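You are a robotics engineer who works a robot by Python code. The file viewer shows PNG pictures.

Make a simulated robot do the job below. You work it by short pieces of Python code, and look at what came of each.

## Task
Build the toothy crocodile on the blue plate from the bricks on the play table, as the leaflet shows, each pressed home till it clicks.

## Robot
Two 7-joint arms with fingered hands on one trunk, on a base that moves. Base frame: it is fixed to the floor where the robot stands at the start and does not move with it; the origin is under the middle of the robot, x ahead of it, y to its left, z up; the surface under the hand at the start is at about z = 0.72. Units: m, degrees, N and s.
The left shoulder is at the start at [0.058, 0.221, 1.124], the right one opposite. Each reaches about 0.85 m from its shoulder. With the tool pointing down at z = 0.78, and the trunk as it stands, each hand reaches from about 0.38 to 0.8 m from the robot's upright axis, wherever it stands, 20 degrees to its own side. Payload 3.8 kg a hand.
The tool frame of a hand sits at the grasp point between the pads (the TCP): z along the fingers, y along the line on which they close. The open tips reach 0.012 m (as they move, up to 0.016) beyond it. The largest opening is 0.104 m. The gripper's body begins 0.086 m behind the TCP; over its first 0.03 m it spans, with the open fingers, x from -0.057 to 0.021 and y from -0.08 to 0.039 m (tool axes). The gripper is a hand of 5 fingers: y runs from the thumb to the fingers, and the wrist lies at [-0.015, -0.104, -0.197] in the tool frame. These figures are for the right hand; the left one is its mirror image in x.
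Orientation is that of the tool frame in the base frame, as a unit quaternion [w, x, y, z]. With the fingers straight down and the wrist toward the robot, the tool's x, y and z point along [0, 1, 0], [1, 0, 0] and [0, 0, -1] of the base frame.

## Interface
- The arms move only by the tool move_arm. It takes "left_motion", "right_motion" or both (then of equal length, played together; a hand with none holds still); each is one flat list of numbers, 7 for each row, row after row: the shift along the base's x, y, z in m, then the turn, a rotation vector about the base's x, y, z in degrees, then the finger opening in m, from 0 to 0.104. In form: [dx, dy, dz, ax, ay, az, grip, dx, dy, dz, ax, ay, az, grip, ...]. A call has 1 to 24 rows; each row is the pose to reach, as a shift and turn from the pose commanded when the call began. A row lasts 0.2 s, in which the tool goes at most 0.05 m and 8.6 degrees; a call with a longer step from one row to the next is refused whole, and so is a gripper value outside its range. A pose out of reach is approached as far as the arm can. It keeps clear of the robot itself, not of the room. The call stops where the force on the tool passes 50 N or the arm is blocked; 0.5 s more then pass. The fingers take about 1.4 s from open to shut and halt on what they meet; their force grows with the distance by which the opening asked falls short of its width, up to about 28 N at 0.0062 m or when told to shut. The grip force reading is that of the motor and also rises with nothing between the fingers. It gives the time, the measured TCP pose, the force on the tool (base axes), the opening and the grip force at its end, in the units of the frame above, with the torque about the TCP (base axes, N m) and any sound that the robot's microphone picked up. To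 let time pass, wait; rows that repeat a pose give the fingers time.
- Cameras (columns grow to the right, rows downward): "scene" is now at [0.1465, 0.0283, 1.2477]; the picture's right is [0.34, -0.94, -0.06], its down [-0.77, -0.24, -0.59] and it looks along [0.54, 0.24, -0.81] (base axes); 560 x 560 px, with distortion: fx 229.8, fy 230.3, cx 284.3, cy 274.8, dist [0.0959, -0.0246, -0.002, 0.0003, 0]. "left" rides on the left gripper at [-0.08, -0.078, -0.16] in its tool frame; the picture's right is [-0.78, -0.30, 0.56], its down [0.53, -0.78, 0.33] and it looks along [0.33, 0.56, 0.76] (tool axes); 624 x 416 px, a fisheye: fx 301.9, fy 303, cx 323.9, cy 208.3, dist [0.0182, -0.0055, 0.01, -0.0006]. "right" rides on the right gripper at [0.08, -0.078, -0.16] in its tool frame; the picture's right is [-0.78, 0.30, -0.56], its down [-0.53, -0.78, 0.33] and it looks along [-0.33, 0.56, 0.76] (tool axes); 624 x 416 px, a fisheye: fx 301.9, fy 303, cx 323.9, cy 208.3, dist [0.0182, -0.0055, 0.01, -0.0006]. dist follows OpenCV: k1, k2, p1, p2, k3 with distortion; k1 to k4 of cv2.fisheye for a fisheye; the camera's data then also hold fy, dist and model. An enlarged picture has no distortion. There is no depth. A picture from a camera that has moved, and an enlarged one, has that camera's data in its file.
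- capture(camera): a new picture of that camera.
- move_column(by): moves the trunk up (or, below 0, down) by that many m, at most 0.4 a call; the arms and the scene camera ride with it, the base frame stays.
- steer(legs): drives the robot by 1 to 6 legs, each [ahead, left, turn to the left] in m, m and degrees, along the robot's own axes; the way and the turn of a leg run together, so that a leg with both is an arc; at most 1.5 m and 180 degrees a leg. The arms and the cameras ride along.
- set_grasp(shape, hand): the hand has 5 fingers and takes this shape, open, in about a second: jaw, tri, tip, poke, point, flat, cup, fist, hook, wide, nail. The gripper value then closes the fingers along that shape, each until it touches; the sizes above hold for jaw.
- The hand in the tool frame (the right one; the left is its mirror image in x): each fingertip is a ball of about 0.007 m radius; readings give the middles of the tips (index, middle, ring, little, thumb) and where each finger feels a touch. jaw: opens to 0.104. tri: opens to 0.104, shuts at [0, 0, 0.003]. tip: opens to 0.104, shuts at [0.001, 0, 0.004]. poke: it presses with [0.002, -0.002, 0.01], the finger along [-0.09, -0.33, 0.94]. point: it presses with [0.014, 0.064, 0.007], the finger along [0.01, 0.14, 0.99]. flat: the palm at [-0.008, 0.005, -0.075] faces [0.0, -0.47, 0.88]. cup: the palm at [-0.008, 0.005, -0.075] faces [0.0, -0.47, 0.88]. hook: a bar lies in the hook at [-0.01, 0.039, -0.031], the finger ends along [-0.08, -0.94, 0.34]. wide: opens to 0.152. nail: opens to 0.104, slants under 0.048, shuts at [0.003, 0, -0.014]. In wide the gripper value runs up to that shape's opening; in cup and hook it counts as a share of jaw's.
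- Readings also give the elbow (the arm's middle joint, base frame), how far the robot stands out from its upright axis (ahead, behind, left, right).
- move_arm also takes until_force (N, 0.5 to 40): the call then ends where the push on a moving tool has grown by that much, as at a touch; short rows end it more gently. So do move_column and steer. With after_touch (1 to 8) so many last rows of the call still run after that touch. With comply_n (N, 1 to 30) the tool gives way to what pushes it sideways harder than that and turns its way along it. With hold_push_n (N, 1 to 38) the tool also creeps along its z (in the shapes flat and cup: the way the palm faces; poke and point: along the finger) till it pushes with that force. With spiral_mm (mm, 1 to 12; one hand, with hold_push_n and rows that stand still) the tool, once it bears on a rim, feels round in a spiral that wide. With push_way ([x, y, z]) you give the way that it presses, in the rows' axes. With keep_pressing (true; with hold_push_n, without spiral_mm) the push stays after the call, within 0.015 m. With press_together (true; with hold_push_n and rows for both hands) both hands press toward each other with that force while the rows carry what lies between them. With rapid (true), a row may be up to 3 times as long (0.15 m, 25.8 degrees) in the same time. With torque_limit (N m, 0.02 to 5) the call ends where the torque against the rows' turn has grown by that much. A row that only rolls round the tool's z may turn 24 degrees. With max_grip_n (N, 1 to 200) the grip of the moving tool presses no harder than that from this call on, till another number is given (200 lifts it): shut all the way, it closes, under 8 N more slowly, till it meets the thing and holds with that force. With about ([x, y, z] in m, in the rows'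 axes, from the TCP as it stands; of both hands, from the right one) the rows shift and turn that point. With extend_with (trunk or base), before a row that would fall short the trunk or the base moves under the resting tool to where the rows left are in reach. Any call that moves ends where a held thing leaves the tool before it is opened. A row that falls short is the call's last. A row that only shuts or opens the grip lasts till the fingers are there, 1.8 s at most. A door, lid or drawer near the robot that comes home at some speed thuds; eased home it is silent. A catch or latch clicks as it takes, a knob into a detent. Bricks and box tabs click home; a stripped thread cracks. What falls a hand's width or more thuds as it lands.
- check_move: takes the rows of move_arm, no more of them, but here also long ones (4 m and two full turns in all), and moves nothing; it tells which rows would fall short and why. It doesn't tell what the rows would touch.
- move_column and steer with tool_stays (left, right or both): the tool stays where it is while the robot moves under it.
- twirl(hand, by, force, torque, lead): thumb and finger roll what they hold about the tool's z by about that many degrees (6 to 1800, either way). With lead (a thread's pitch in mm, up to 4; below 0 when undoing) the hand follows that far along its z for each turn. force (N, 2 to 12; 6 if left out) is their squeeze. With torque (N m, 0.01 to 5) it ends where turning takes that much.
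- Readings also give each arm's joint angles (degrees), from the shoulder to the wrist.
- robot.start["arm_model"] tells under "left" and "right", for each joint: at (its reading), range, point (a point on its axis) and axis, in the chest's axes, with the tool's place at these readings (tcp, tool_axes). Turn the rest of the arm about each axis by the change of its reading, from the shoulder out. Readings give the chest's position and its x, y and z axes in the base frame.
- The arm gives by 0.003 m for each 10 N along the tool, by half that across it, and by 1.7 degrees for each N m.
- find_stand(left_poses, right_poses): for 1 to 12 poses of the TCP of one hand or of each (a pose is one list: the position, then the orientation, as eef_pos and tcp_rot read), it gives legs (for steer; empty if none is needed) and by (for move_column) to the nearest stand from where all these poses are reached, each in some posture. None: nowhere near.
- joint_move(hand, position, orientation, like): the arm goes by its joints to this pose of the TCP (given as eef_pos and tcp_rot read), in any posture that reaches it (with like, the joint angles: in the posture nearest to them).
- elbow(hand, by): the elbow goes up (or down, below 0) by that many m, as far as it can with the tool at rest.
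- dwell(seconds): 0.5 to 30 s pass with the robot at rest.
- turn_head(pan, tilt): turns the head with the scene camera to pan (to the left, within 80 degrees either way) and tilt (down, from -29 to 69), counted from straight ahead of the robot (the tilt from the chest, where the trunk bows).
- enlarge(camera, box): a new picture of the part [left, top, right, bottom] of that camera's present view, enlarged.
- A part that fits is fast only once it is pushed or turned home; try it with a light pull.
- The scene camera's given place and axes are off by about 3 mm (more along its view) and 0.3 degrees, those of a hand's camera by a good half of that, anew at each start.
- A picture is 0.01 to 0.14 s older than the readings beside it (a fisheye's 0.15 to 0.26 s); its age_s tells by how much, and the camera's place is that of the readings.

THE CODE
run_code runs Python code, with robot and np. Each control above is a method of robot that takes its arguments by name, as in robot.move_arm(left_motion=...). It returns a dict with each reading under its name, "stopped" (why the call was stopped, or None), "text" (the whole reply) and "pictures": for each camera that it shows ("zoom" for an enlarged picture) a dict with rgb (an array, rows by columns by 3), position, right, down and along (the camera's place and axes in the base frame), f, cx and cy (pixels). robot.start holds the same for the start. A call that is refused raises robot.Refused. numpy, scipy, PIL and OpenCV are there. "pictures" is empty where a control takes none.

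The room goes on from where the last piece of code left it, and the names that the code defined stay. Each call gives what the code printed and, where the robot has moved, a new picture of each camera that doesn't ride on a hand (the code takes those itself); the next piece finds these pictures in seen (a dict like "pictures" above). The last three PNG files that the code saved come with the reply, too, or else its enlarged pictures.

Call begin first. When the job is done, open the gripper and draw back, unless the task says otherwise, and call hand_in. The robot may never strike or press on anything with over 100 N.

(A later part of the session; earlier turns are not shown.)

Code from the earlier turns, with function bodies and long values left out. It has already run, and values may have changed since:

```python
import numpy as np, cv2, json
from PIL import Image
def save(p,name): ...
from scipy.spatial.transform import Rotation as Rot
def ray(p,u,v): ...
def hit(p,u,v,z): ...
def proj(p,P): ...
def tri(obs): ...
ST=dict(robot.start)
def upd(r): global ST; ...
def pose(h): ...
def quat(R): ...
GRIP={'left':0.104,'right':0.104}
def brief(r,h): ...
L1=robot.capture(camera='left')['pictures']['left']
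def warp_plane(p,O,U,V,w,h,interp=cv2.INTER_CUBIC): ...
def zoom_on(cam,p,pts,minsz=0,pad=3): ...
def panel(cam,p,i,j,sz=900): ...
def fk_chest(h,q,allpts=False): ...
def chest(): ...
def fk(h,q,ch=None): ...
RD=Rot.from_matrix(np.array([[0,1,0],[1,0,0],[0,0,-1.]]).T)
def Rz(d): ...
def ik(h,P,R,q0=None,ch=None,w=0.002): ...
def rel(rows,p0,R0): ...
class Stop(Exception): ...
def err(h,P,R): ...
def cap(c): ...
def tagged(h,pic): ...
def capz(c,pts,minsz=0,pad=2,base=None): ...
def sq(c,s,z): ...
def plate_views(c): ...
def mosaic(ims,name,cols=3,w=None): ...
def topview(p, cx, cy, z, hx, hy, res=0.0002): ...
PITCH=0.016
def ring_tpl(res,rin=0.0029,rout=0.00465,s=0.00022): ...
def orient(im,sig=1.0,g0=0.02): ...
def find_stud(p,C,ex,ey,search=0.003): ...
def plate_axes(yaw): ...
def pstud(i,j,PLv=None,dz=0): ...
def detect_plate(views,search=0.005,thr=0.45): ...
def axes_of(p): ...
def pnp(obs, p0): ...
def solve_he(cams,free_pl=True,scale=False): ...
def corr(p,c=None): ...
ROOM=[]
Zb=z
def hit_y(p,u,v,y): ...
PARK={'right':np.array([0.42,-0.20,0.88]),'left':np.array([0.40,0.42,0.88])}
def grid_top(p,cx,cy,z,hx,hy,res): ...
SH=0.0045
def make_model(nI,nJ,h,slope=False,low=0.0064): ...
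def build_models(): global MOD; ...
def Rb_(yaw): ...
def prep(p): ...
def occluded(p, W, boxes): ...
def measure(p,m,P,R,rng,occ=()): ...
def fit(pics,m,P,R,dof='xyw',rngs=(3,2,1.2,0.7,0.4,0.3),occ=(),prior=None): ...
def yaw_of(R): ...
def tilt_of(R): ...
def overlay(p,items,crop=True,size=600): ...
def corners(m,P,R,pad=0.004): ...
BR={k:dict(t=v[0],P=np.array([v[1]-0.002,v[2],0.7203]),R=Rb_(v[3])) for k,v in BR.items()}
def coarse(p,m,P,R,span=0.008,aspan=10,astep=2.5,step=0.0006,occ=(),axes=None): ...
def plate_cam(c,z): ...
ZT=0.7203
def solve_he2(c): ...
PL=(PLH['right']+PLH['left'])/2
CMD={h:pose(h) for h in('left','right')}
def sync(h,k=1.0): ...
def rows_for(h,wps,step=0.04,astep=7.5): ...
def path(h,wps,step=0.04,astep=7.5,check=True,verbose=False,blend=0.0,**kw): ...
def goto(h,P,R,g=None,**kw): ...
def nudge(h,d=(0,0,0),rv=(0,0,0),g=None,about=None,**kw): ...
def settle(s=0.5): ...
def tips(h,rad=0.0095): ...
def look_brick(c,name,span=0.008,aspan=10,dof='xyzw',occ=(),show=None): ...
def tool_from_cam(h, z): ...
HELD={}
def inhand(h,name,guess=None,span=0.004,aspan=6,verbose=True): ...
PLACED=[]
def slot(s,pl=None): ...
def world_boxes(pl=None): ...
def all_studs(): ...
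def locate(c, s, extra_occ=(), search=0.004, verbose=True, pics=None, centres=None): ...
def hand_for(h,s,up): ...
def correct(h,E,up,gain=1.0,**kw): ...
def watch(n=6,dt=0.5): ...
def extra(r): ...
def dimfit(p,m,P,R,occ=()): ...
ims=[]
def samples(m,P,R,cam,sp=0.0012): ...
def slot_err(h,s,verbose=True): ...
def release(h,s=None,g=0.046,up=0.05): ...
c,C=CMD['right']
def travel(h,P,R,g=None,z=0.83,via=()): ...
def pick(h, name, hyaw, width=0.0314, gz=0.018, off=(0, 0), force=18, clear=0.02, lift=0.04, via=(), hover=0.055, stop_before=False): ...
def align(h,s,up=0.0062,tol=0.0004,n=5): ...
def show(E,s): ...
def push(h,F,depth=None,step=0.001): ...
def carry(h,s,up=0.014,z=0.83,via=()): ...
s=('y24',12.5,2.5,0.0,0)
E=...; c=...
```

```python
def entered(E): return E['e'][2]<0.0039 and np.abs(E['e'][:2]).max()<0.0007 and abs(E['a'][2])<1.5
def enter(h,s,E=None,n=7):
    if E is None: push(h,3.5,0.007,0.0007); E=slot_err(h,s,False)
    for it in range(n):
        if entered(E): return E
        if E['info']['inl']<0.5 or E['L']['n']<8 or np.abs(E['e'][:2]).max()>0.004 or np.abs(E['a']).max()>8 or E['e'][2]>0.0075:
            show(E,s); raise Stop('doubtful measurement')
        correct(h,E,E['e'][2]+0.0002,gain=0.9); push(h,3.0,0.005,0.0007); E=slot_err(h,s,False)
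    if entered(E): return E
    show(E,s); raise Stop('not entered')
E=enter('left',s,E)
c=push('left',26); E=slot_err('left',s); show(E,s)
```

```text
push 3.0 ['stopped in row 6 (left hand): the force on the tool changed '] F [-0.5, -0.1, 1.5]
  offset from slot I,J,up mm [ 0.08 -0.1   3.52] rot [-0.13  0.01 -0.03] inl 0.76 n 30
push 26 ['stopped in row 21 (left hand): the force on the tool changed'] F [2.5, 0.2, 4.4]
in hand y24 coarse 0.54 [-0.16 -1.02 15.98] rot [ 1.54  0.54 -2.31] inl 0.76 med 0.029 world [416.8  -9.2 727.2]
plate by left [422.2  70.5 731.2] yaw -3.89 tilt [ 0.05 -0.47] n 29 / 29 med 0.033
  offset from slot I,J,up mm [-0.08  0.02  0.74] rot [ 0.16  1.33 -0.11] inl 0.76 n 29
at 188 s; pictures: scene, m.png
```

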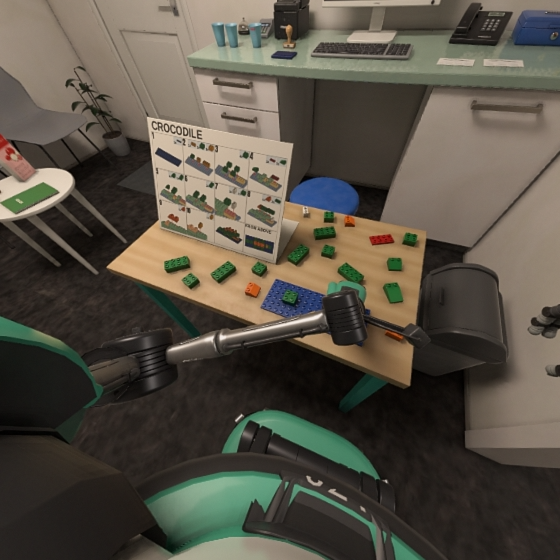

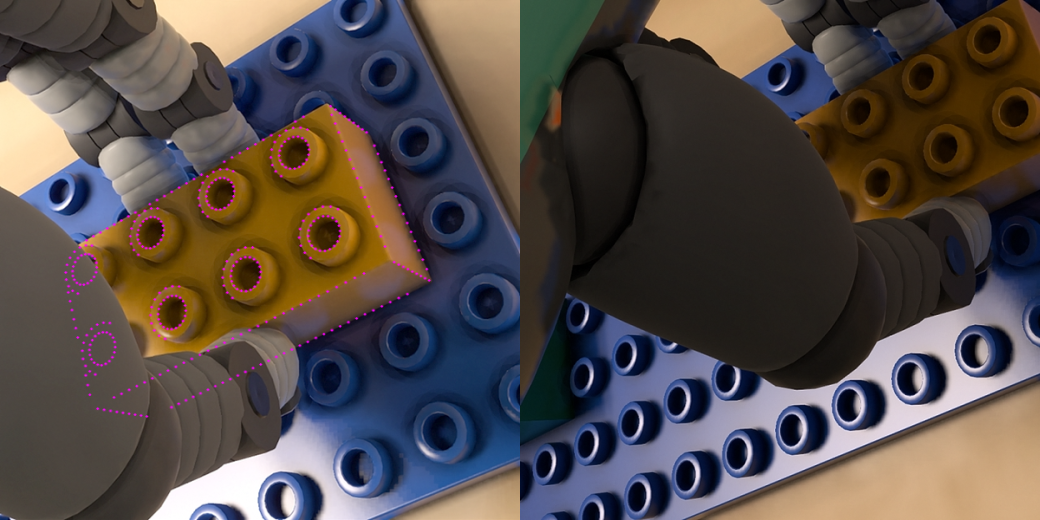

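```python
def regrip(h,s,E,shift=(0,0),gz=0.0185,width=0.0314,force=22):
    nudge(h,[0,0,0.001]); nudge(h,g=width+0.009)
    _,gp,gR=HELD[h]; c,C=CMD[h]; Rp=Rb_(PL[3])
    d=C.apply(gp); d[2]=gz-gp[2]-0.001; d=d+Rp.apply([shift[0],shift[1],0])
    nudge(h,d,step=0.004); HELD[h]=(s[0],gp-C.inv().apply(d+[0,0,0.001]),gR)
    nudge(h,g=0.0,max_grip_n=force); settle(); return slot_err(h,s)
E=regrip('left',s,E,shift=(-0.006,0))
c=push('left',30); E=slot_err('left',s); show(E,s)
```

```text
in hand y24 coarse 0.67 [-6.62 -0.59 16.19] rot [ 1.09  0.63 -2.42] inl 0.85 med 0.026 world [415.3  -9.8 728.7]
plate by left [421.1  70.  731.9] yaw -4.12 tilt [ 0.16 -0.02] n 29 / 29 med 0.041
  offset from slot I,J,up mm [ 0.01 -0.05  0.87] rot [ 0.09  1.31 -0.04] inl 0.85 n 29
push 30 ['stopped in row 19 (left hand): the force on the tool changed'] F [1.1, -1.5, 3.3]
in hand y24 coarse 0.65 [-6.5  -1.   15.37] rot [ 0.99  0.49 -2.19] inl 0.84 med 0.028 world [416.2  -9.4 727.5]
plate by left [421.4  70.4 731. ] yaw -3.73 tilt [-0.   -0.03] n 29 / 29 med 0.026
  offset from slot I,J,up mm [-0.02  0.06  0.62] rot [ 0.13  0.91 -0.1 ] inl 0.84 n 29
at 197 s; pictures: scene, m.png
```

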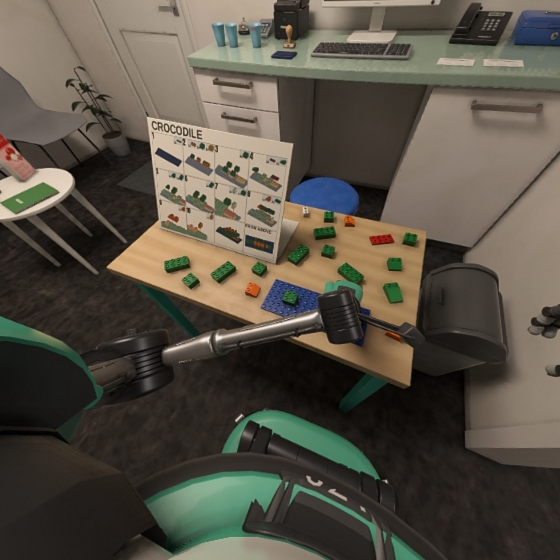

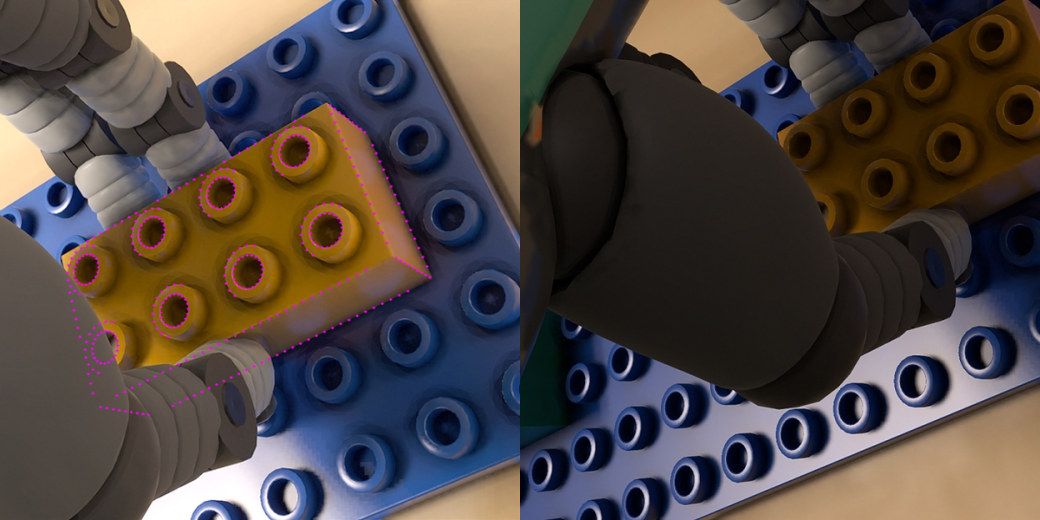

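```python
def check_placed(c,s,verbose=True):
    P,R=slot(s); m=MOD[BR[s[0]]['t']]; others=[slot(q)+(MOD[BR[q[0]]['t']],) for q in PLACED if q[0]!=s[0]]
    occ=others+(tips(c,0.011) if c!='scene' else [])
    z=corr(capz(c,corners(m,P,R,0.008),minsz=104))
    sc,P,R=coarse(z,m,P,R,0.005,2,astep=2,occ=occ)
    P,R,info=fit([z],m,P,R,'xyzuvw',rngs=(1.5,1.2,0.9,0.7,0.5,0.4,0.3,0.3),occ=occ)
    keep=list(PLACED); PLACED[:]=[q for q in PLACED if q[0]!=s[0]]
    try: L=locate(c,s,[(P,R,m)]+occ,verbose=False)
    finally: PLACED[:]=keep
    A=axes_of(z); pb=L['M'].T@(A.T@(P-z['position'])-L['t']); Rb2=Rot.from_matrix(L['M'].T@A.T@R.as_matrix())
    e=pb-np.array([(s[1]-7.5)*PITCH,(s[2]-2.5)*PITCH,s[3]-SH+0.0004]); a=np.degrees((Rb2*Rz(s[4]).inv()).as_rotvec())
    if verbose: print('  placed',s[0],'I,J,up mm',(e*1000).round(2),'rot',a.round(2),'inl',info['inl'],'n',L['n'],'plate',(L['P']*1000).round(1),round(yaw_of(L['R']),2))
    return dict(e=e,a=a,P=P,R=R,z=z,L=L,info=info)
def top_press(h,s,di=0,dj=0,F=30,hyaw=0,rise=0.012):
    P,R=slot(s); m=MOD[BR[s[0]]['t']]; Rp=Rb_(PL[3]); Rh=Rz(PL[3]+hyaw)*RD
    T=P+Rp.apply([di,dj,m['h']+SH+0.0117])-Rh.apply([0,0.002,0])
    c,C=CMD[h]
    if GRIP[h]>0.001:
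        if c[2]<T[2]+0.005: nudge(h,[0,0,T[2]+0.008-c[2]],step=0.008)
        nudge(h,g=0.0,max_grip_n=15)
    goto(h,T+[0,0,0.006],Rh,step=0.02); 
    r=nudge(h,[0,0,-0.014],step=0.0015,until_force=4); print('touch at',((CMD[h][0]-T)*1000).round(1),r.get(h+'_touch'))
    c=push(h,F); print(ST[h+'_fingertips'][:2],ST[h+'_fingertips'][4])
    nudge(h,[0,0,rise],step=0.006,blend=0.5); return c
nudge('left',[0,0,0.001]); nudge('left',g=0.044)
c=top_press('left',s,di=-0.016,F=28)
nudge('left',[0,0.01,0.015],g=0.04); settle(); E=check_placed('left',s); show(E,s)
```

```text
off the commanded pose by [ 0.0028 -0.0013  0.0028] [-0.1 -0.1 -0. ]
touch at [-1.1  0.2 -0.7] None
push 28 ['heard: click', 'stopped in row 18 (left hand): the force on the tool changed'] F [-0.3, -0.9, 4.8]
[[-0.0091, 0.0032, 0.0041], [0.0088, 0.0038, 0.0032]] [0.0002, -0.0025, 0.0016]
off the commanded pose by [ 0.0006 -0.0017  0.0044] [-0.3 -0.2 -0.1]
  placed y24 I,J,up mm [ 0.09 -0.05  0.39] rot [ 0.31 -0.05 -0.12] inl 0.98 n 34 plate [422.3  69.2 731. ] -3.82
at 213 s; pictures: scene, m.png
```

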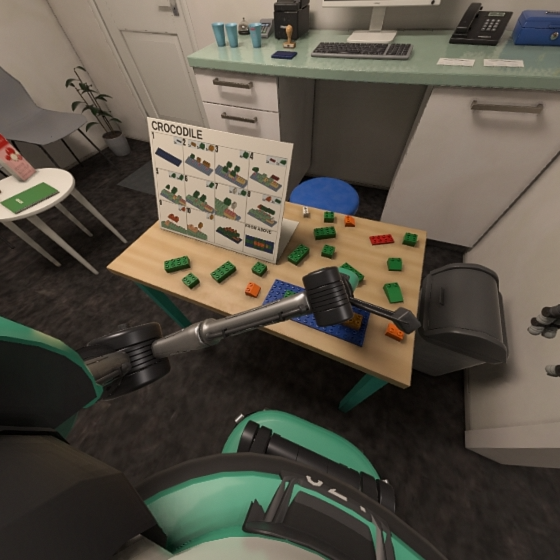

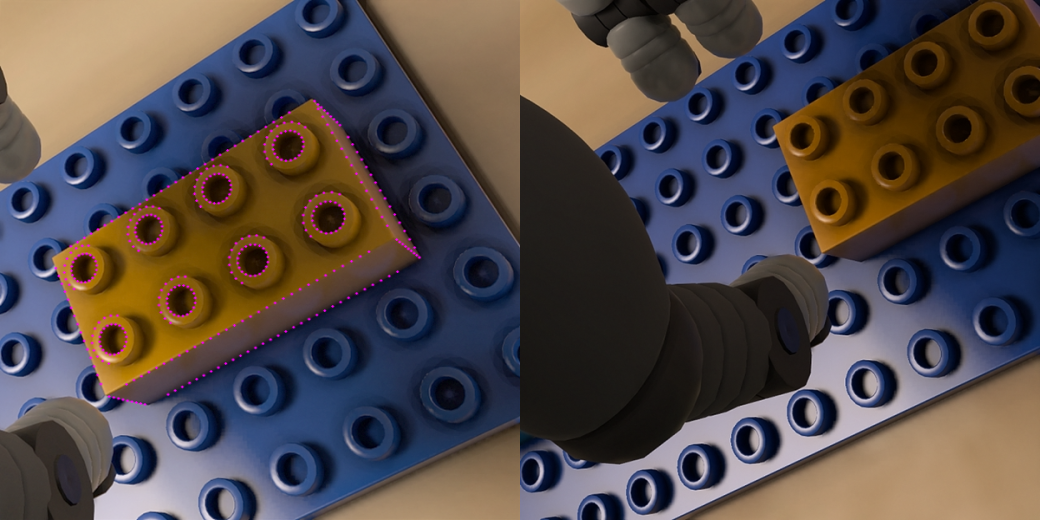

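```python
PLACED.append(s)
sync('left'); travel('left',[0.38,0.30,0.88],RD,g=0.05,z=0.84)
ims=[]
for n,yw,sp in(('y22',0,45),('y12',90,45)):
    m=MOD[BR[n]['t']]; sc,P,R=coarse(Zb,m,BR[n]['P']*[1,1,0]+[0,0,0.717],Rb_(yw),0.02,sp,astep=4,step=0.001)
    P,R,info=fit([Zb],m,P,R,'xyzw',rngs=(2,1.5,1,0.7,0.5)); print(n,sc,P,yaw_of(R),info['inl']); ims.append(overlay(Zb,[(m,P,R)]))
    BR[n].update(P=np.r_[P[:2],ZT],R=R)
mosaic(ims,'m.png',w=400)
ims=[];ROOM2=[]
for pan,tilt in [(50,30),(80,25)]:
    upd(robot.turn_head(pan=pan,tilt=tilt)); p=corr(tagged('scene',cap('scene'))); ims.append(p); ROOM2.append(p)
mosaic(ims,'room.png',cols=2,w=800)
print(ST['left_elbow'],ST['right_elbow'])
```

```text
Traceback (most recent call last):
  File "code46", line 3, in <module>
    sync('left'); travel('left',[0.38,0.30,0.88],RD,g=0.05,z=0.84)
                  ~~~~~~^^^^^^^^^^^^^^^^^^^^^^^^^^^^^^^^^^^^^^^^^^
  File "code40", line 13, in travel
    path(h,w,blend=0.3)
    ~~~~^^^^^^^^^^^^^^^
  File "code28", line 38, in path
    if not t.startswith('every row'): raise Stop(t)
                                      ^^^^^^^^^^^^^
Stop: left hand would fall short: row 7, 8, 9, 10 (row 7: joint 4 at its end (1 is at the shoulder); short by 0.038 m and 1.0 degrees; the last pose is in reach with the trunk moved by 0.05 m; with extend_with the robot looks for a place from which the rows are in reach)
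left fingertips at the last pose, as now bent (base frame): [[0.407, 0.293, 0.875], [0.407, 0.31, 0.875], [0.373, 0.327, 0.935], [0.372, 0.338, 0.941], [0.352, 0.301, 0.877]]
at 213 s; pictures: scene
```

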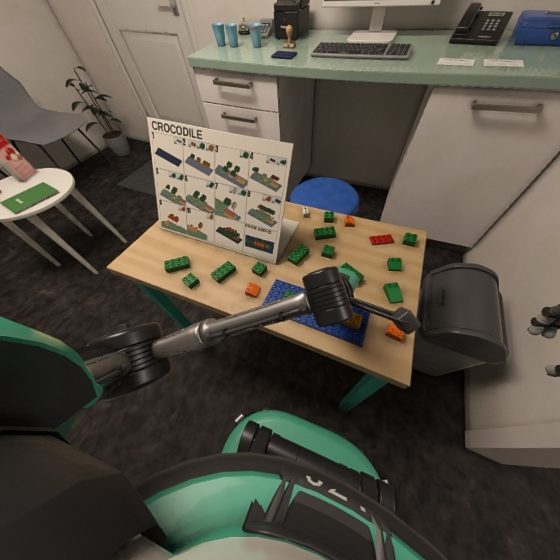

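```python
travel('left',[0.44,0.25,0.86],RD,g=0.05,z=0.84)
ims=[]
for n,yw,sp in(('y22',0,45),('y12',90,45)):
    m=MOD[BR[n]['t']]; sc,P,R=coarse(Zb,m,BR[n]['P']*[1,1,0]+[0,0,0.717],Rb_(yw),0.02,sp,astep=4,step=0.001)
    P,R,info=fit([Zb],m,P,R,'xyzw',rngs=(2,1.5,1,0.7,0.5)); print(n,sc,P,yaw_of(R),info['inl']); ims.append(overlay(Zb,[(m,P,R)]))
    BR[n].update(P=np.r_[P[:2],ZT],R=R)
mosaic(ims,'m.png',w=400)
ims=[];ROOM2=[]
for pan,tilt in [(50,30),(80,25)]:
    upd(robot.turn_head(pan=pan,tilt=tilt)); p=corr(tagged('scene',cap('scene'))); ims.append(p); ROOM2.append(p)
mosaic(ims,'room.png',cols=2,w=800)
print(ST['left_elbow'],ST['right_elbow'])
```

```text
y22 0.7670637596015683 [0.77293374 0.29914458 0.71778731] 4.289439898173733 0.77
y12 0.7753052965199606 [0.78461602 0.38417744 0.71759422] 112.76395355859208 0.73
[0.0923, 0.4623, 0.954] [0.0714, -0.5078, 1.1851]
at 218 s; pictures: scene, m.png, room.png
```

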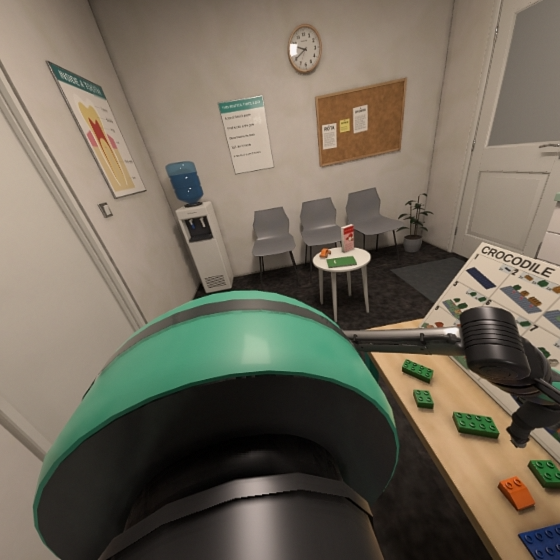

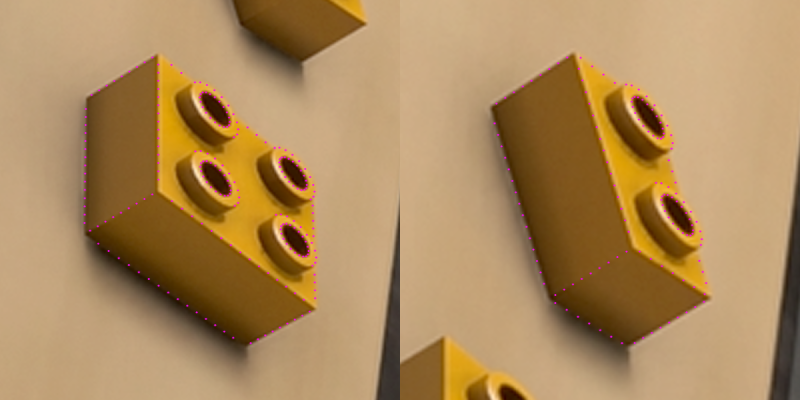

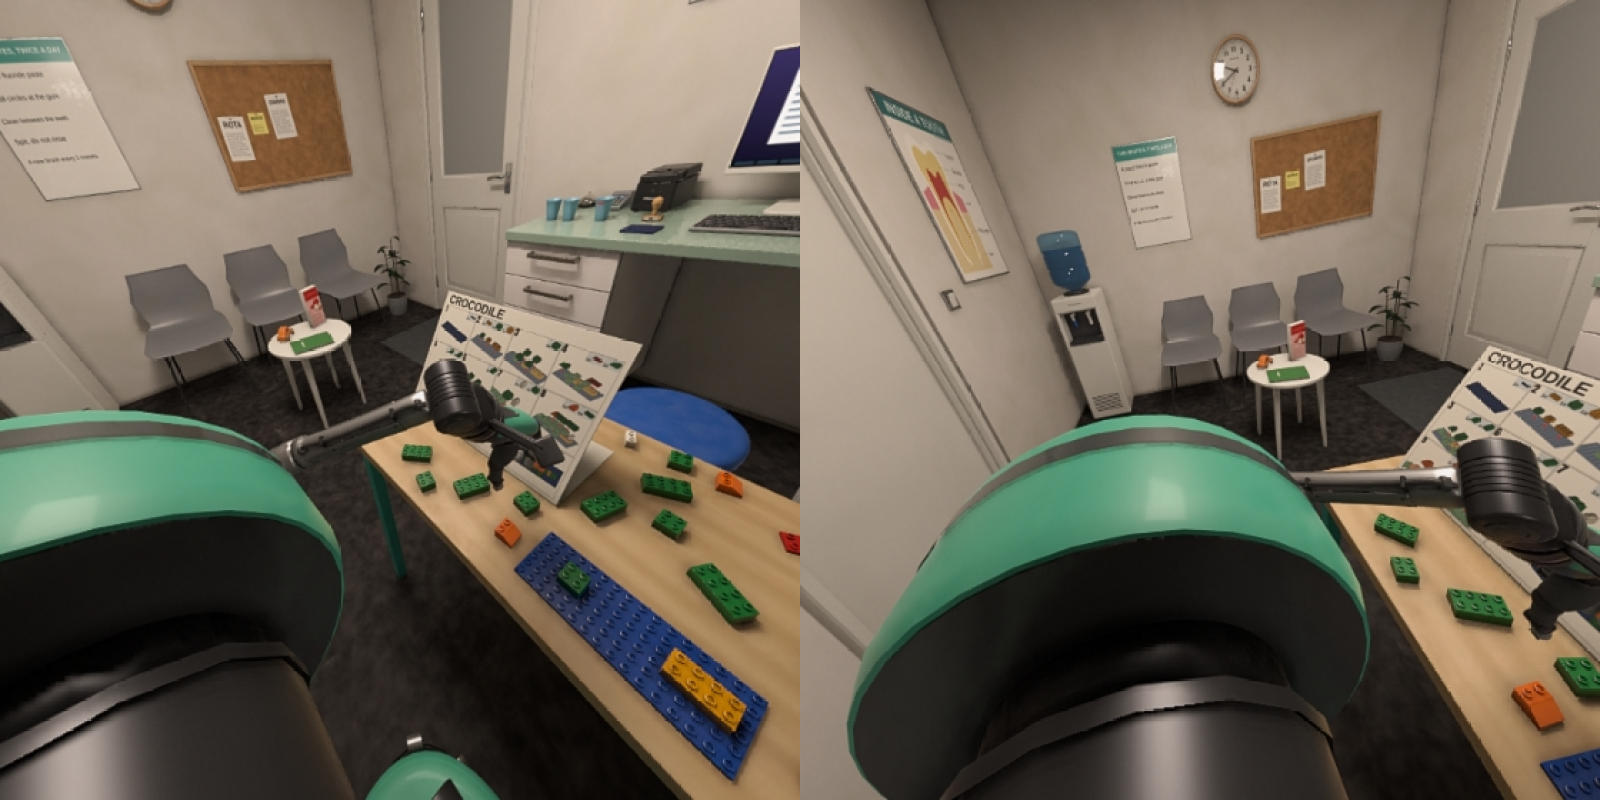

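```python
p=ROOM2[1]
for n,uv in [('leg',(336,322)),('leg',(368,313)),('leg',(321,301)),('dispenser',(206,293)),('dispenser r',(233,288)),('wall corner',(196,293)),('mat',(391,270)),('mat',(430,308))]:
    print(n,hit(p,*uv,0).round(3))
p=ROOM2[0]
for n,uv in [('leg',(229,301)),('leg',(255,281)),('leg',(210,287)),('table leg',(282,404))]:
    print(n,hit(p,*uv,0).round(3))
# wall behind: poster corners seen from two head poses give a weak fix; use the wall's direction and the floor corner
print(tri([(ROOM2[1],146,191),(corr(tagged('scene',ROOM[0])),21,68)]))
print(tri([(ROOM2[1],342,259),(L1,0,0)])[0] if False else '')
z=robot.enlarge(camera='scene',box=[120,180,400,340])['pictures']['zoom']; save(z,'z.png')
```

```text
leg [0.609 1.587 0.   ]
leg [0.9   1.601 0.   ]
leg [0.594 1.932 0.   ]
dispenser [-0.613  2.663  0.   ]
dispenser r [-0.287  2.632  0.   ]
wall corner [-0.739  2.724  0.   ]
mat [1.481 2.195 0.   ]
mat [1.362 1.487 0.   ]
leg [0.602 1.575 0.   ]
leg [0.91 1.63 0.  ]
leg [0.576 1.886 0.   ]
table leg [0.396 0.631 0.   ]
(array([-0.7988748 ,  2.67340557,  1.18244848]), [array([-0.6,  0.6]), array([ 0.5, -1.1])])
at 218 s; pictures: z.png
```

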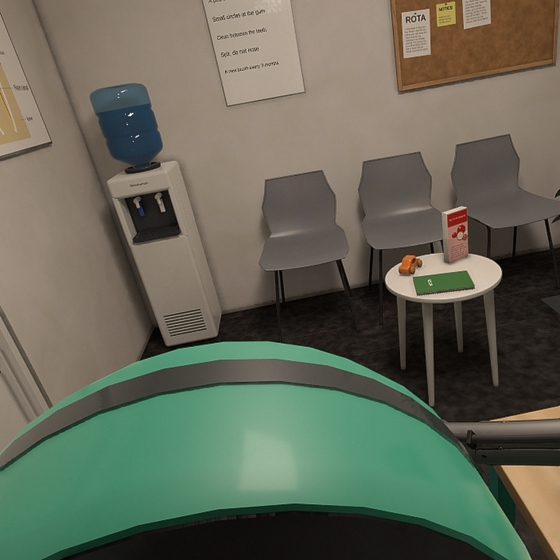

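```python
def base(): return np.array(ST['robot x, y, heading'],float)
def after_base(r):
    upd(r); print('base',r['robot x, y, heading'],'stopped',r['stopped'],'chest',r['chest position'],'L',r['left_eef_pos'],r['left_elbow'],'R',r['right_eef_pos'],r['right_elbow'],[l for l in extra(r) if 'touch' not in l])
    for h in('left','right'): sync(h)
    if r['stopped']: raise Stop(r['stopped'])
def drive_to(x,y,hd=None):
    b=base(); d=Rz(-b[2]).apply([x-b[0],y-b[1],0]); legs=[]
    if np.hypot(d[0],d[1])>0.004: legs.append([float(d[0]),float(d[1]),0.0])
    if hd is not None and abs(hd-b[2])>0.5: legs.append([0.0,0.0,float(hd-b[2])])
    if legs: after_base(robot.steer(legs=legs))
after_base(robot.move_column(by=0.23)); print(ST['chest axes'],ST['stands out'])
drive_to(-0.03,1.07)
upd(robot.turn_head(pan=0,tilt=45))
```

```text
base [-0.0012, 0.0013, 0.3] stopped None chest [-0.0287, 0.0008, 1.3636] L [0.4401, 0.2516, 1.0878] [0.0776, 0.4373, 1.1736] R [0.3992, -0.2901, 1.0863] [0.0441, -0.5096, 1.3365] []
[[1.0, 0.0, -0.0023], [0.0, 1.0, 0.0001], [0.0023, -0.0001, 1.0]] [0.506, 0.316, 0.516, 0.581]
base [-0.0284, 1.0746, -0.0] stopped None chest [-0.0539, 1.0758, 1.3638] L [0.4163, 1.3276, 1.0888] [0.0547, 1.5139, 1.1736] R [0.3748, 0.7855, 1.0876] [0.021, 0.5643, 1.3384] []
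at 230 s; pictures: scene
```

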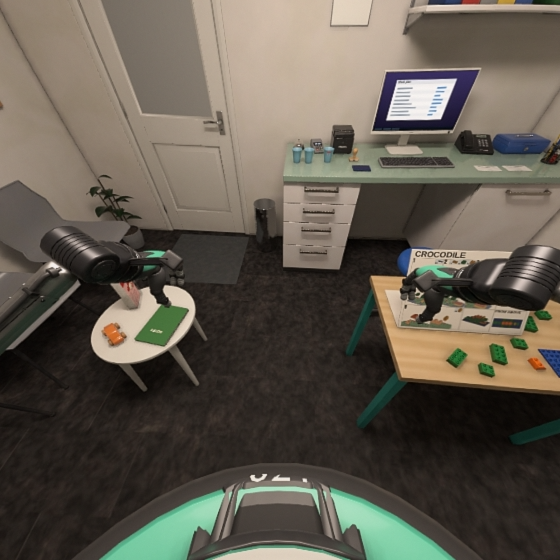

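```python
p=corr(tagged('scene',cap('scene')))
for n,uv,z in [('rt leg',(197,387),0),('rt leg',(206,340),0),('rt leg',(143,390),0),('rt rim',(195,310),0.5),('table FL',(400,378),0.72),('table BL',(370,276),0.72),('leg',(360,427),0),('leg',(349,355),0),('drawer',(283,269),0),('drawer',(340,270),0),('foot',(386,290),0.72),('foot',(399,328),0.72)]:
    print(n,hit(p,*uv,z).round(3))
drive_to(0.0,1.07,-90)
drive_to(0.86,1.07)
```

```text
rt leg [0.593 1.592 0.   ]
rt leg [0.902 1.615 0.   ]
rt leg [0.586 1.903 0.   ]
rt rim [0.796 1.533 0.5  ]
table FL [0.368 0.691 0.72 ]
table BL [0.832 0.66  0.72 ]
leg [0.389 0.651 0.   ]
leg [0.79  0.623 0.   ]
drawer [1.63  1.069 0.   ]
drawer [1.617 0.535 0.   ]
foot [0.745 0.614 0.72 ]
foot [0.553 0.627 0.72 ]
base [0.0017, 1.0742, -89.9] stopped None chest [0.0041, 1.1017, 1.3642] L [0.2569, 0.6336, 1.0887] [0.4383, 0.9957, 1.1717] R [-0.2841, 0.6725, 1.0875] [-0.5061, 1.0256, 1.3363] []
base [0.8668, 1.0706, -89.7] stopped None chest [0.8673, 1.1001, 1.3632] L [1.1215, 0.6339, 1.0898] [1.3001, 0.9968, 1.177] R [0.5812, 0.6699, 1.0886] [0.3541, 1.0212, 1.3343] []
at 240 s; pictures: scene
```

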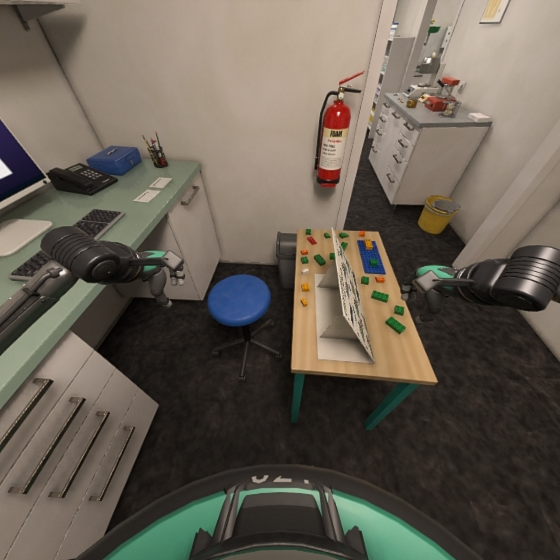

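```python
Sa=corr(tagged('scene',cap('scene')))
Za=corr(tagged('scene',robot.enlarge(camera='scene',box=[270,220,430,380])['pictures']['zoom']))
Image.fromarray(cv2.resize(Za['rgb'],None,fx=2,fy=2,interpolation=cv2.INTER_CUBIC)).save('z.png')
print(Za['position'])
for n,uv,z in [('stool',(240,298),0.55),('stool foot',(243,378),0.03),('stool foot',(279,357),0.03),('stool foot',(215,354),0.03),('desk edge',(0,405),0.9),('desk edge',(198,168),0.9),('drawer',(158,406),0)]:
    print(n,hit(Sa,*uv,z).round(3))
```

```text
[0.86501906 0.9841696  1.50274789]
stool [1.094 0.214 0.55 ]
stool foot [1.11  0.421 0.03 ]
stool foot [0.891 0.289 0.03 ]
stool foot [1.315 0.267 0.03 ]
desk edge [1.493 0.801 0.9  ]
desk edge [ 1.418 -0.569  0.9  ]
drawer [ 1.575  0.554 -0.   ]
at 240 s; pictures: z.png
```

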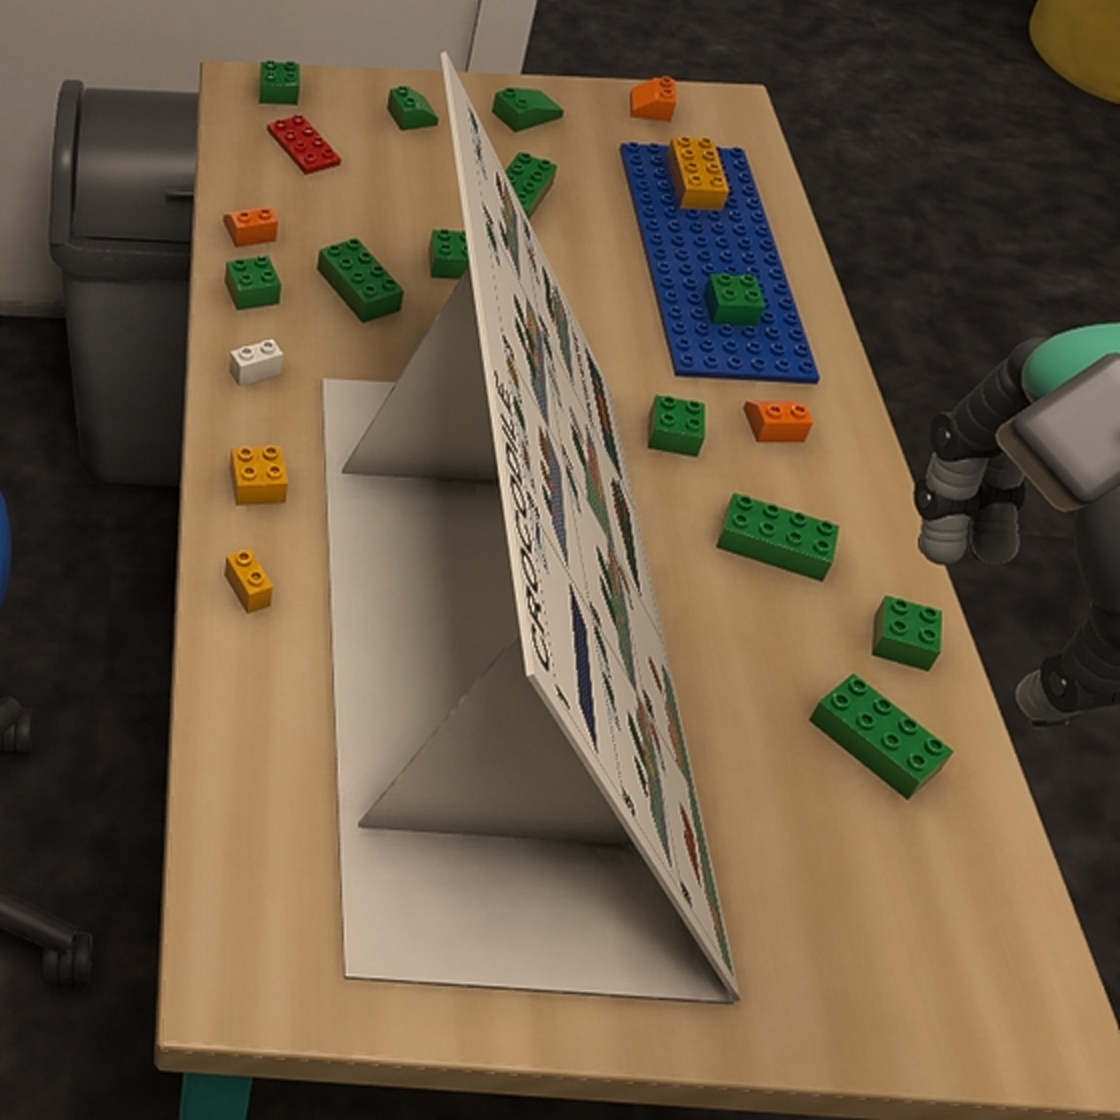

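```python
for n,uv,z in [('fin1',(343,471),0.722),('fin2',(358,825),0.722),('foot',(323,380),0.722),('foot',(345,977),0.722),('board bl',(738,998),0.722),('top l',(527,675),0.99),('top r',(443,53),0.99)]:
    print(n,hit(Za,uv[0]/2,uv[1]/2,z).round(3))
print('fin1 top',hit_y(Za,468/2,275/2,0.295).round(3))
ims=[]
for n in('y22','y12','white'):
    P,R,info,z=look_brick('scene',n,span=0.014,dof='xyw'); ims.append(overlay(z,[(MOD[BR[n]['t']],P,R)]))
    if info['inl']>0.4: BR[n].update(P=P,R=R)
mosaic(ims,'m.png',w=350)
def rframe(p,yaw=0):
    b=base(); return np.r_[b[:2],0]+Rz(b[2]).apply(p),Rz(b[2]+yaw)*RD
goto('right',*rframe([0.30,-0.42,1.12],-30),verbose=True)
drive_to(0.88,0.93,-115)
after_base(robot.move_column(by=-0.23))
for n,hy in(('y22',-180),('y12',90),('white',-180)):
    b=BR[n]; R=Rz(yaw_of(b['R'])+hy)*RD
    print(n,yaw_of(b['R'])+hy,ik('left',b['P']+[0,0,0.018],R)[0].round(0),robot.find_stand(left_poses=[list(b['P']+[0,0,dz])+quat(R) for dz in(0.018,0.08)])['text'])
```

```text
fin1 [0.711 0.286 0.722]
fin2 [0.728 0.538 0.722]
foot [0.717 0.203 0.722]
foot [0.743 0.622 0.722]
board bl [0.551 0.632 0.722]
top l [0.705 0.628 0.99 ]
top r [0.678 0.214 0.99 ]
fin1 top [0.661 0.295 0.898]
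y22 scene coarse 0.80 P [767.3 297.  720.3] yaw 4.2 tilt [0. 0.] inl 0.44 med 0.243
y12 scene coarse 0.81 P [778.4 380.8 720.3] yaw 112.4 tilt [0. 0.] inl 0.57 med 0.132
white scene coarse 0.72 P [762.8 194.9 720.3] yaw 22.8 tilt [0. 0.] inl 0.49 med 0.208
right pos [0.4482, 0.7691, 1.1192] rot [-0.002, 0.967, -0.255, 0.003] F [-0.5, 0.5, -0.2] M [-0.01, -0.03, 0.01] open 0.0461 gf 0.1 stopped None t 241.8
base [0.8806, 0.9273, -114.6] stopped None chest [0.892, 0.9575, 1.3628] L [0.9214, 0.4258, 1.0888] [1.2436, 0.6767, 1.1705] R [0.3708, 0.8367, 1.1182] [0.4777, 1.1687, 1.5168] []
base [0.8806, 0.9274, -114.6] stopped None chest [0.8716, 0.914, 1.1303] L [0.9204, 0.4257, 0.8603] [1.2439, 0.6665, 0.9321] R [0.3691, 0.8324, 0.8437] [0.4519, 1.1202, 1.2724] []
y22 -175.77749721824094 [ 52.  23. -31.  63.  65. -69. -52.] legs: []
by: -0.1
y12 202.4236752718203 [ 33.  33. -30.  97.  48. -64. -14.] legs: []
by: 0.0
white -157.2459298862925 [ 77.  10. -42.  11.  76. -52. -59.] legs: []
by: -0.2
at 248 s; pictures: scene, m.png
```

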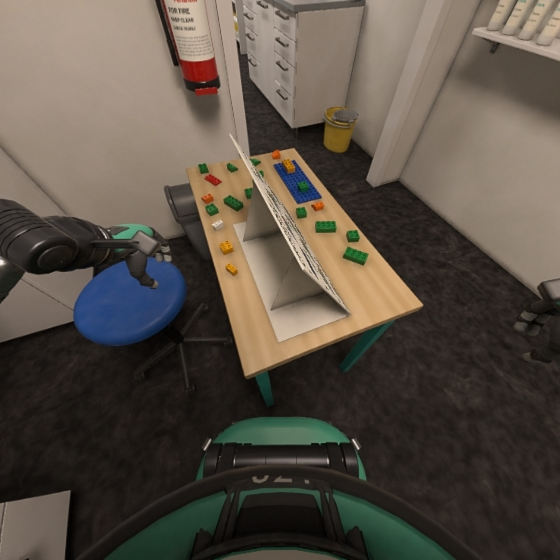

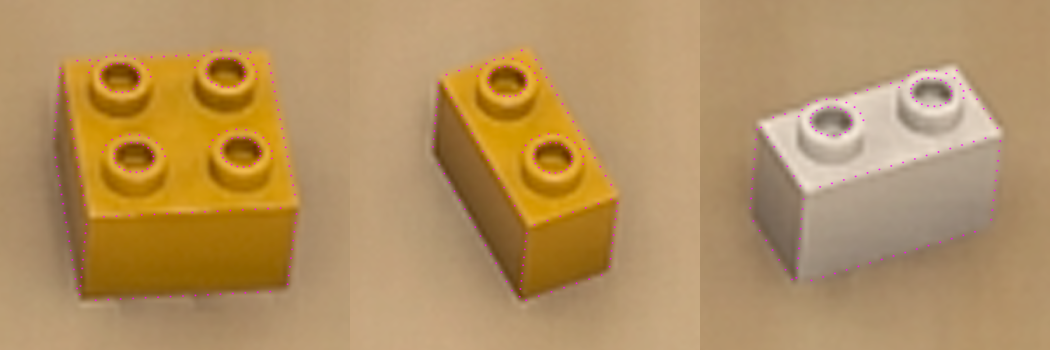

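```python
pick('left','y12',90,width=0.0154,lift=0.06); print(ST['left_joint angles'],ST['left_elbow'])
```

```text
y12 left coarse 0.79 P [780.9 381.7 721.4] yaw 112.9 tilt [0. 0.] inl 0.99 med 0.035
y12 left coarse 0.73 P [779.6 379.9 721. ] yaw 112.8 tilt [0. 0.] inl 1.0 med 0.026
  grasp error [ 0.9 -0.8  0.2] [-0.1 -0.2 -0.1] F [0.0, -1.0, 0.3]
y12 left coarse 0.74 P [779.9 381.3 720.9] yaw 112.8 tilt [0. 0.] inl 1.0 med 0.029
  grasp error [ 0.  -0.1  0.7] [ 0.  -0.2 -0.1] F [0.3, -0.8, -0.5]
y12 left coarse 0.77 P [779.9 378.8 721.4] yaw 112.7 tilt [0. 0.] inl 1.0 med 0.026
  grasp error [ 0.2  0.2 -0.6] [ 0.1  0.3 -0.1] F [-0.2, 0.7, 0.0]
left pos [0.779, 0.381, 0.7397] rot [-0.001, 0.833, -0.553, 0.003] F [-0.2, 0.1, -0.8] M [0.03, 0.0, -0.03] open 0.0096 gf 18.5 stopped None t 259.4
[[-0.01, 0.0069, 0.0039], [0.0091, 0.0072, 0.0037], None, None, [-0.0011, -0.0092, 0.0033]]
in hand y12 coarse 0.58 [-0.31 -0.83 18.2 ] rot [ 0.31  1.06 -0.75] inl 0.84 med 0.032 world [780.9 380.6 779.3]
[37.3, 34.9, -29.5, 102.3, 50.6, -71.7, -9.3] [1.1399, 0.5947, 0.918]
at 262 s; pictures: scene, m.png
```

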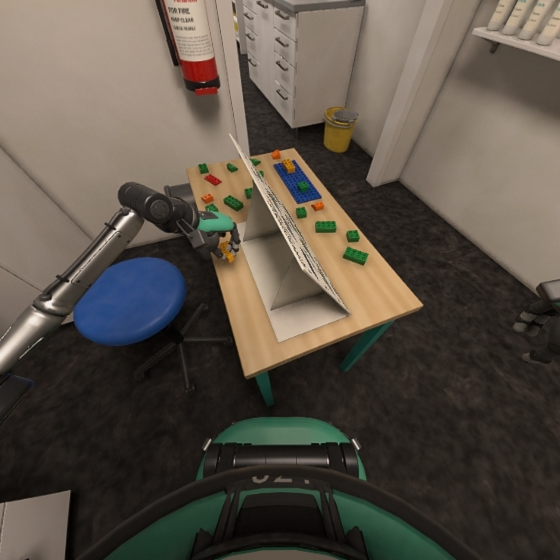

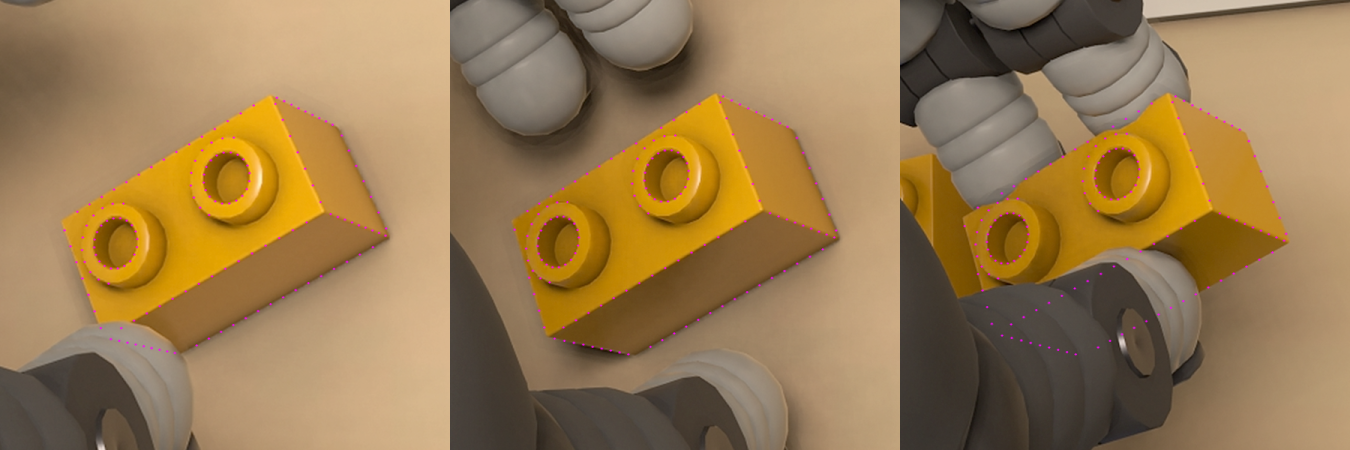

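```python
def put(h,name,xy,hand_yaw,via=(),z=0.83,opening=None):
    _,gp,gR=HELD[h]; Rb2=Rb_(yaw_of(Rz(hand_yaw)*RD*gR)); tR=Rb2*gR.inv(); P=np.array([xy[0],xy[1],ZT])-tR.apply(gp)
    travel(h,P+[0,0,0.02],tR,z=z,via=via); goto(h,P+[0,0,0.006],tR,step=0.007)
    r=nudge(h,[0,0,-0.012],step=0.001,until_force=2.5); print('set down',((CMD[h][0]-P)*1000).round(1),r['stopped'] is not None)
    if not r['stopped'] or (CMD[h][0]-P)[2]>0.0035: raise Stop('no table contact where expected')
    w=ST[h+'_opening']; nudge(h,g=opening or w+0.022); nudge(h,[0,0,0.012],step=0.006); nudge(h,[0,0,0.035],step=0.02); sync(h); settle()
    BR[name].update(P=np.array([xy[0],xy[1],ZT]),R=Rb2)
    Pb,Rb3,info,zz=look_brick(h,name,occ=tips(h)); mosaic([overlay(zz,[(MOD[BR[name]['t']],Pb,Rb3)])],'m.png',w=400)
    if info['inl']>0.6: BR[name].update(P=Pb,R=Rb3)
c,C=CMD['left']
path('left',[([0.80,0.39,0.84],C),rframe([0.45,0.22,0.86],-10)],blend=0.4)
after_base(robot.move_column(by=0.23))
drive_to(0.85,1.04,-90); drive_to(0.26,1.04)
after_base(robot.move_column(by=-0.23))
```

```text
base [0.8805, 0.9273, -114.6] stopped None chest [0.892, 0.9573, 1.3621] L [0.8926, 0.4272, 1.0884] [1.2255, 0.6661, 1.1693] R [0.3687, 0.8333, 1.0688] [0.4336, 1.1556, 1.4564] []
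base [0.847, 1.0422, -90.6] stopped None chest [0.8504, 1.0709, 1.3614] L [1.0696, 0.5885, 1.0897] [1.2755, 0.9449, 1.1679] R [0.4267, 0.7427, 1.0698] [0.3523, 1.0668, 1.4548] []
base [0.2594, 1.0388, -90.8] stopped None chest [0.2572, 1.0713, 1.3624] L [0.4745, 0.5878, 1.0897] [0.6835, 0.9425, 1.1662] R [-0.1686, 0.7437, 1.0708] [-0.2421, 1.0654, 1.4556] []
base [0.2596, 1.0389, -90.8] stopped None chest [0.2578, 1.0241, 1.1311] L [0.4751, 0.5889, 0.861] [0.6966, 0.9287, 0.9345] R [-0.1687, 0.7434, 0.8419] [-0.21, 1.0458, 1.2657] []
at 278 s; pictures: scene
```

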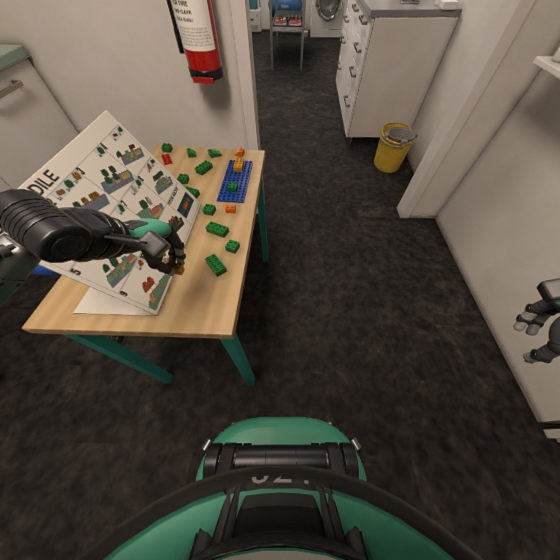

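```python
put('left','y12',(0.425,0.575),-90); print(ST['left_joint angles'],ST['left_elbow'])
```

```text
set down [1.  0.4 0.3] True
y12 left coarse 0.79 P [427.  574.2 720. ] yaw 179.2 tilt [0. 0.] inl 0.99 med 0.045
[17.1, 39.0, -26.2, 126.4, 15.4, -80.8, 42.0] [0.6503, 0.923, 0.8947]
at 288 s; pictures: scene, m.png
```

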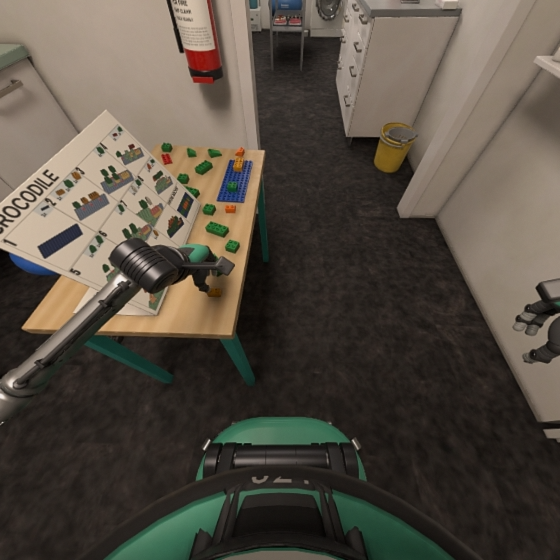

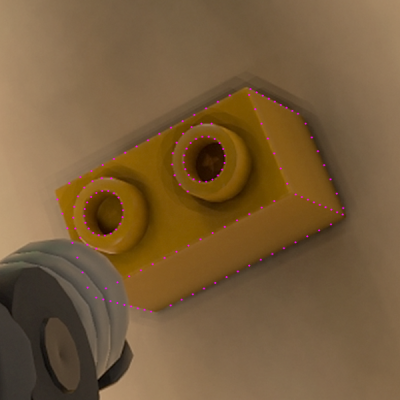

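```python
goto('left',*rframe([0.45,0.20,0.86],-10))
c,C=CMD['right']; goto('right',c+[0,0,0.10],C,verbose=True)
after_base(robot.move_column(by=0.23))
drive_to(0.88,1.02,-120); drive_to(0.99,0.88)
after_base(robot.move_column(by=-0.23))
upd(robot.turn_head(pan=0,tilt=55))
```

```text
Traceback (most recent call last):
  File "code56", line 3, in <module>
    c,C=CMD['right']; goto('right',c+[0,0,0.10],C,verbose=True)
                      ~~~~^^^^^^^^^^^^^^^^^^^^^^^^^^^^^^^^^^^^^
  File "code28", line 50, in goto
    kw.setdefault('blend',0.35); return path(h,[(P,R,g)],**kw)
                                        ~~~~^^^^^^^^^^^^^^^^^^
  File "code28", line 38, in path
    if not t.startswith('every row'): raise Stop(t)
                                      ^^^^^^^^^^^^^
Stop: right hand would fall short: row 1, 2, 3 (row 1: joint 4 at its end (1 is at the shoulder); short by 0.021 m and 0.0 degrees; the last pose is in reach with the trunk moved by 0.05 m; with extend_with the robot looks for a place from which the rows are in reach)
right fingertips at the last pose, as now bent (base frame): [[-0.176, 0.714, 0.932], [-0.19, 0.723, 0.933], [-0.186, 0.754, 0.999], [-0.196, 0.76, 1.006], [-0.152, 0.77, 0.942]]
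at 289 s; pictures: scene
```

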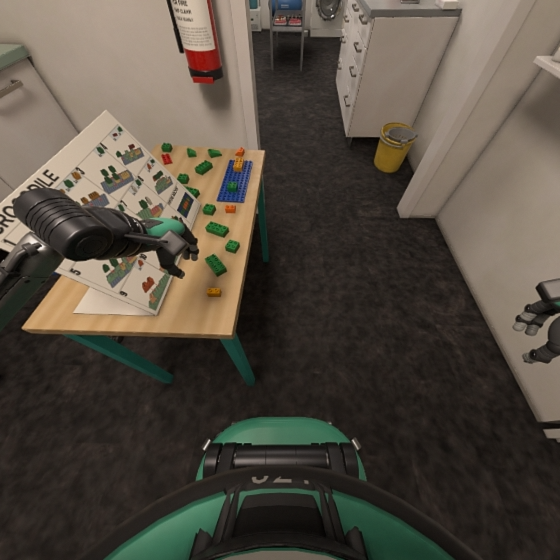

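```python
goto('right',*rframe([0.30,-0.52,0.85],-45)); goto('right',*rframe([0.31,-0.54,0.91],-45),verbose=True); print(ST['right_joint angles'],ST['right_elbow'],ST['stands out'])
after_base(robot.move_column(by=0.23))
drive_to(0.88,1.02,-120); drive_to(0.99,0.88)
after_base(robot.move_column(by=-0.23))
upd(robot.turn_head(pan=0,tilt=55))
```

```text
right pos [-0.2837, 0.7364, 0.9096] rot [-0.001, 0.922, -0.388, 0.001] F [0.0, 0.4, 0.5] M [0.0, 0.02, -0.03] open 0.0461 gf 0.1 stopped None t 291.0
[38.7, 138.7, -60.9, 132.2, 63.2, -31.2, 81.4] [-0.1774, 1.0754, 1.3083] [0.517, 0.37, 0.508, 0.598]
base [0.2596, 1.0388, -90.8] stopped None chest [0.2576, 1.0714, 1.3626] L [0.4537, 0.5861, 1.0897] [0.6691, 0.9309, 1.164] R [-0.285, 0.7365, 1.1373] [-0.215, 1.1091, 1.4893] []
base [0.8773, 1.026, -119.6] stopped None chest [0.8921, 1.0507, 1.362] L [0.8276, 0.531, 1.0906] [1.1862, 0.7289, 1.1656] R [0.2542, 1.0207, 1.1388] [0.4959, 1.317, 1.4922] []
base [0.9918, 0.8747, -120.1] stopped None chest [1.0005, 0.9092, 1.3625] L [0.9367, 0.3875, 1.091] [1.2957, 0.5821, 1.1639] R [0.3645, 0.8782, 1.1369] [0.605, 1.1672, 1.4881] []
base [0.992, 0.8746, -120.1] stopped None chest [0.9803, 0.8631, 1.1295] L [0.9385, 0.3852, 0.8623] [1.2981, 0.5621, 0.9199] R [0.3663, 0.8758, 0.909] [0.6284, 1.1346, 1.288] []
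at 306 s; pictures: scene
```

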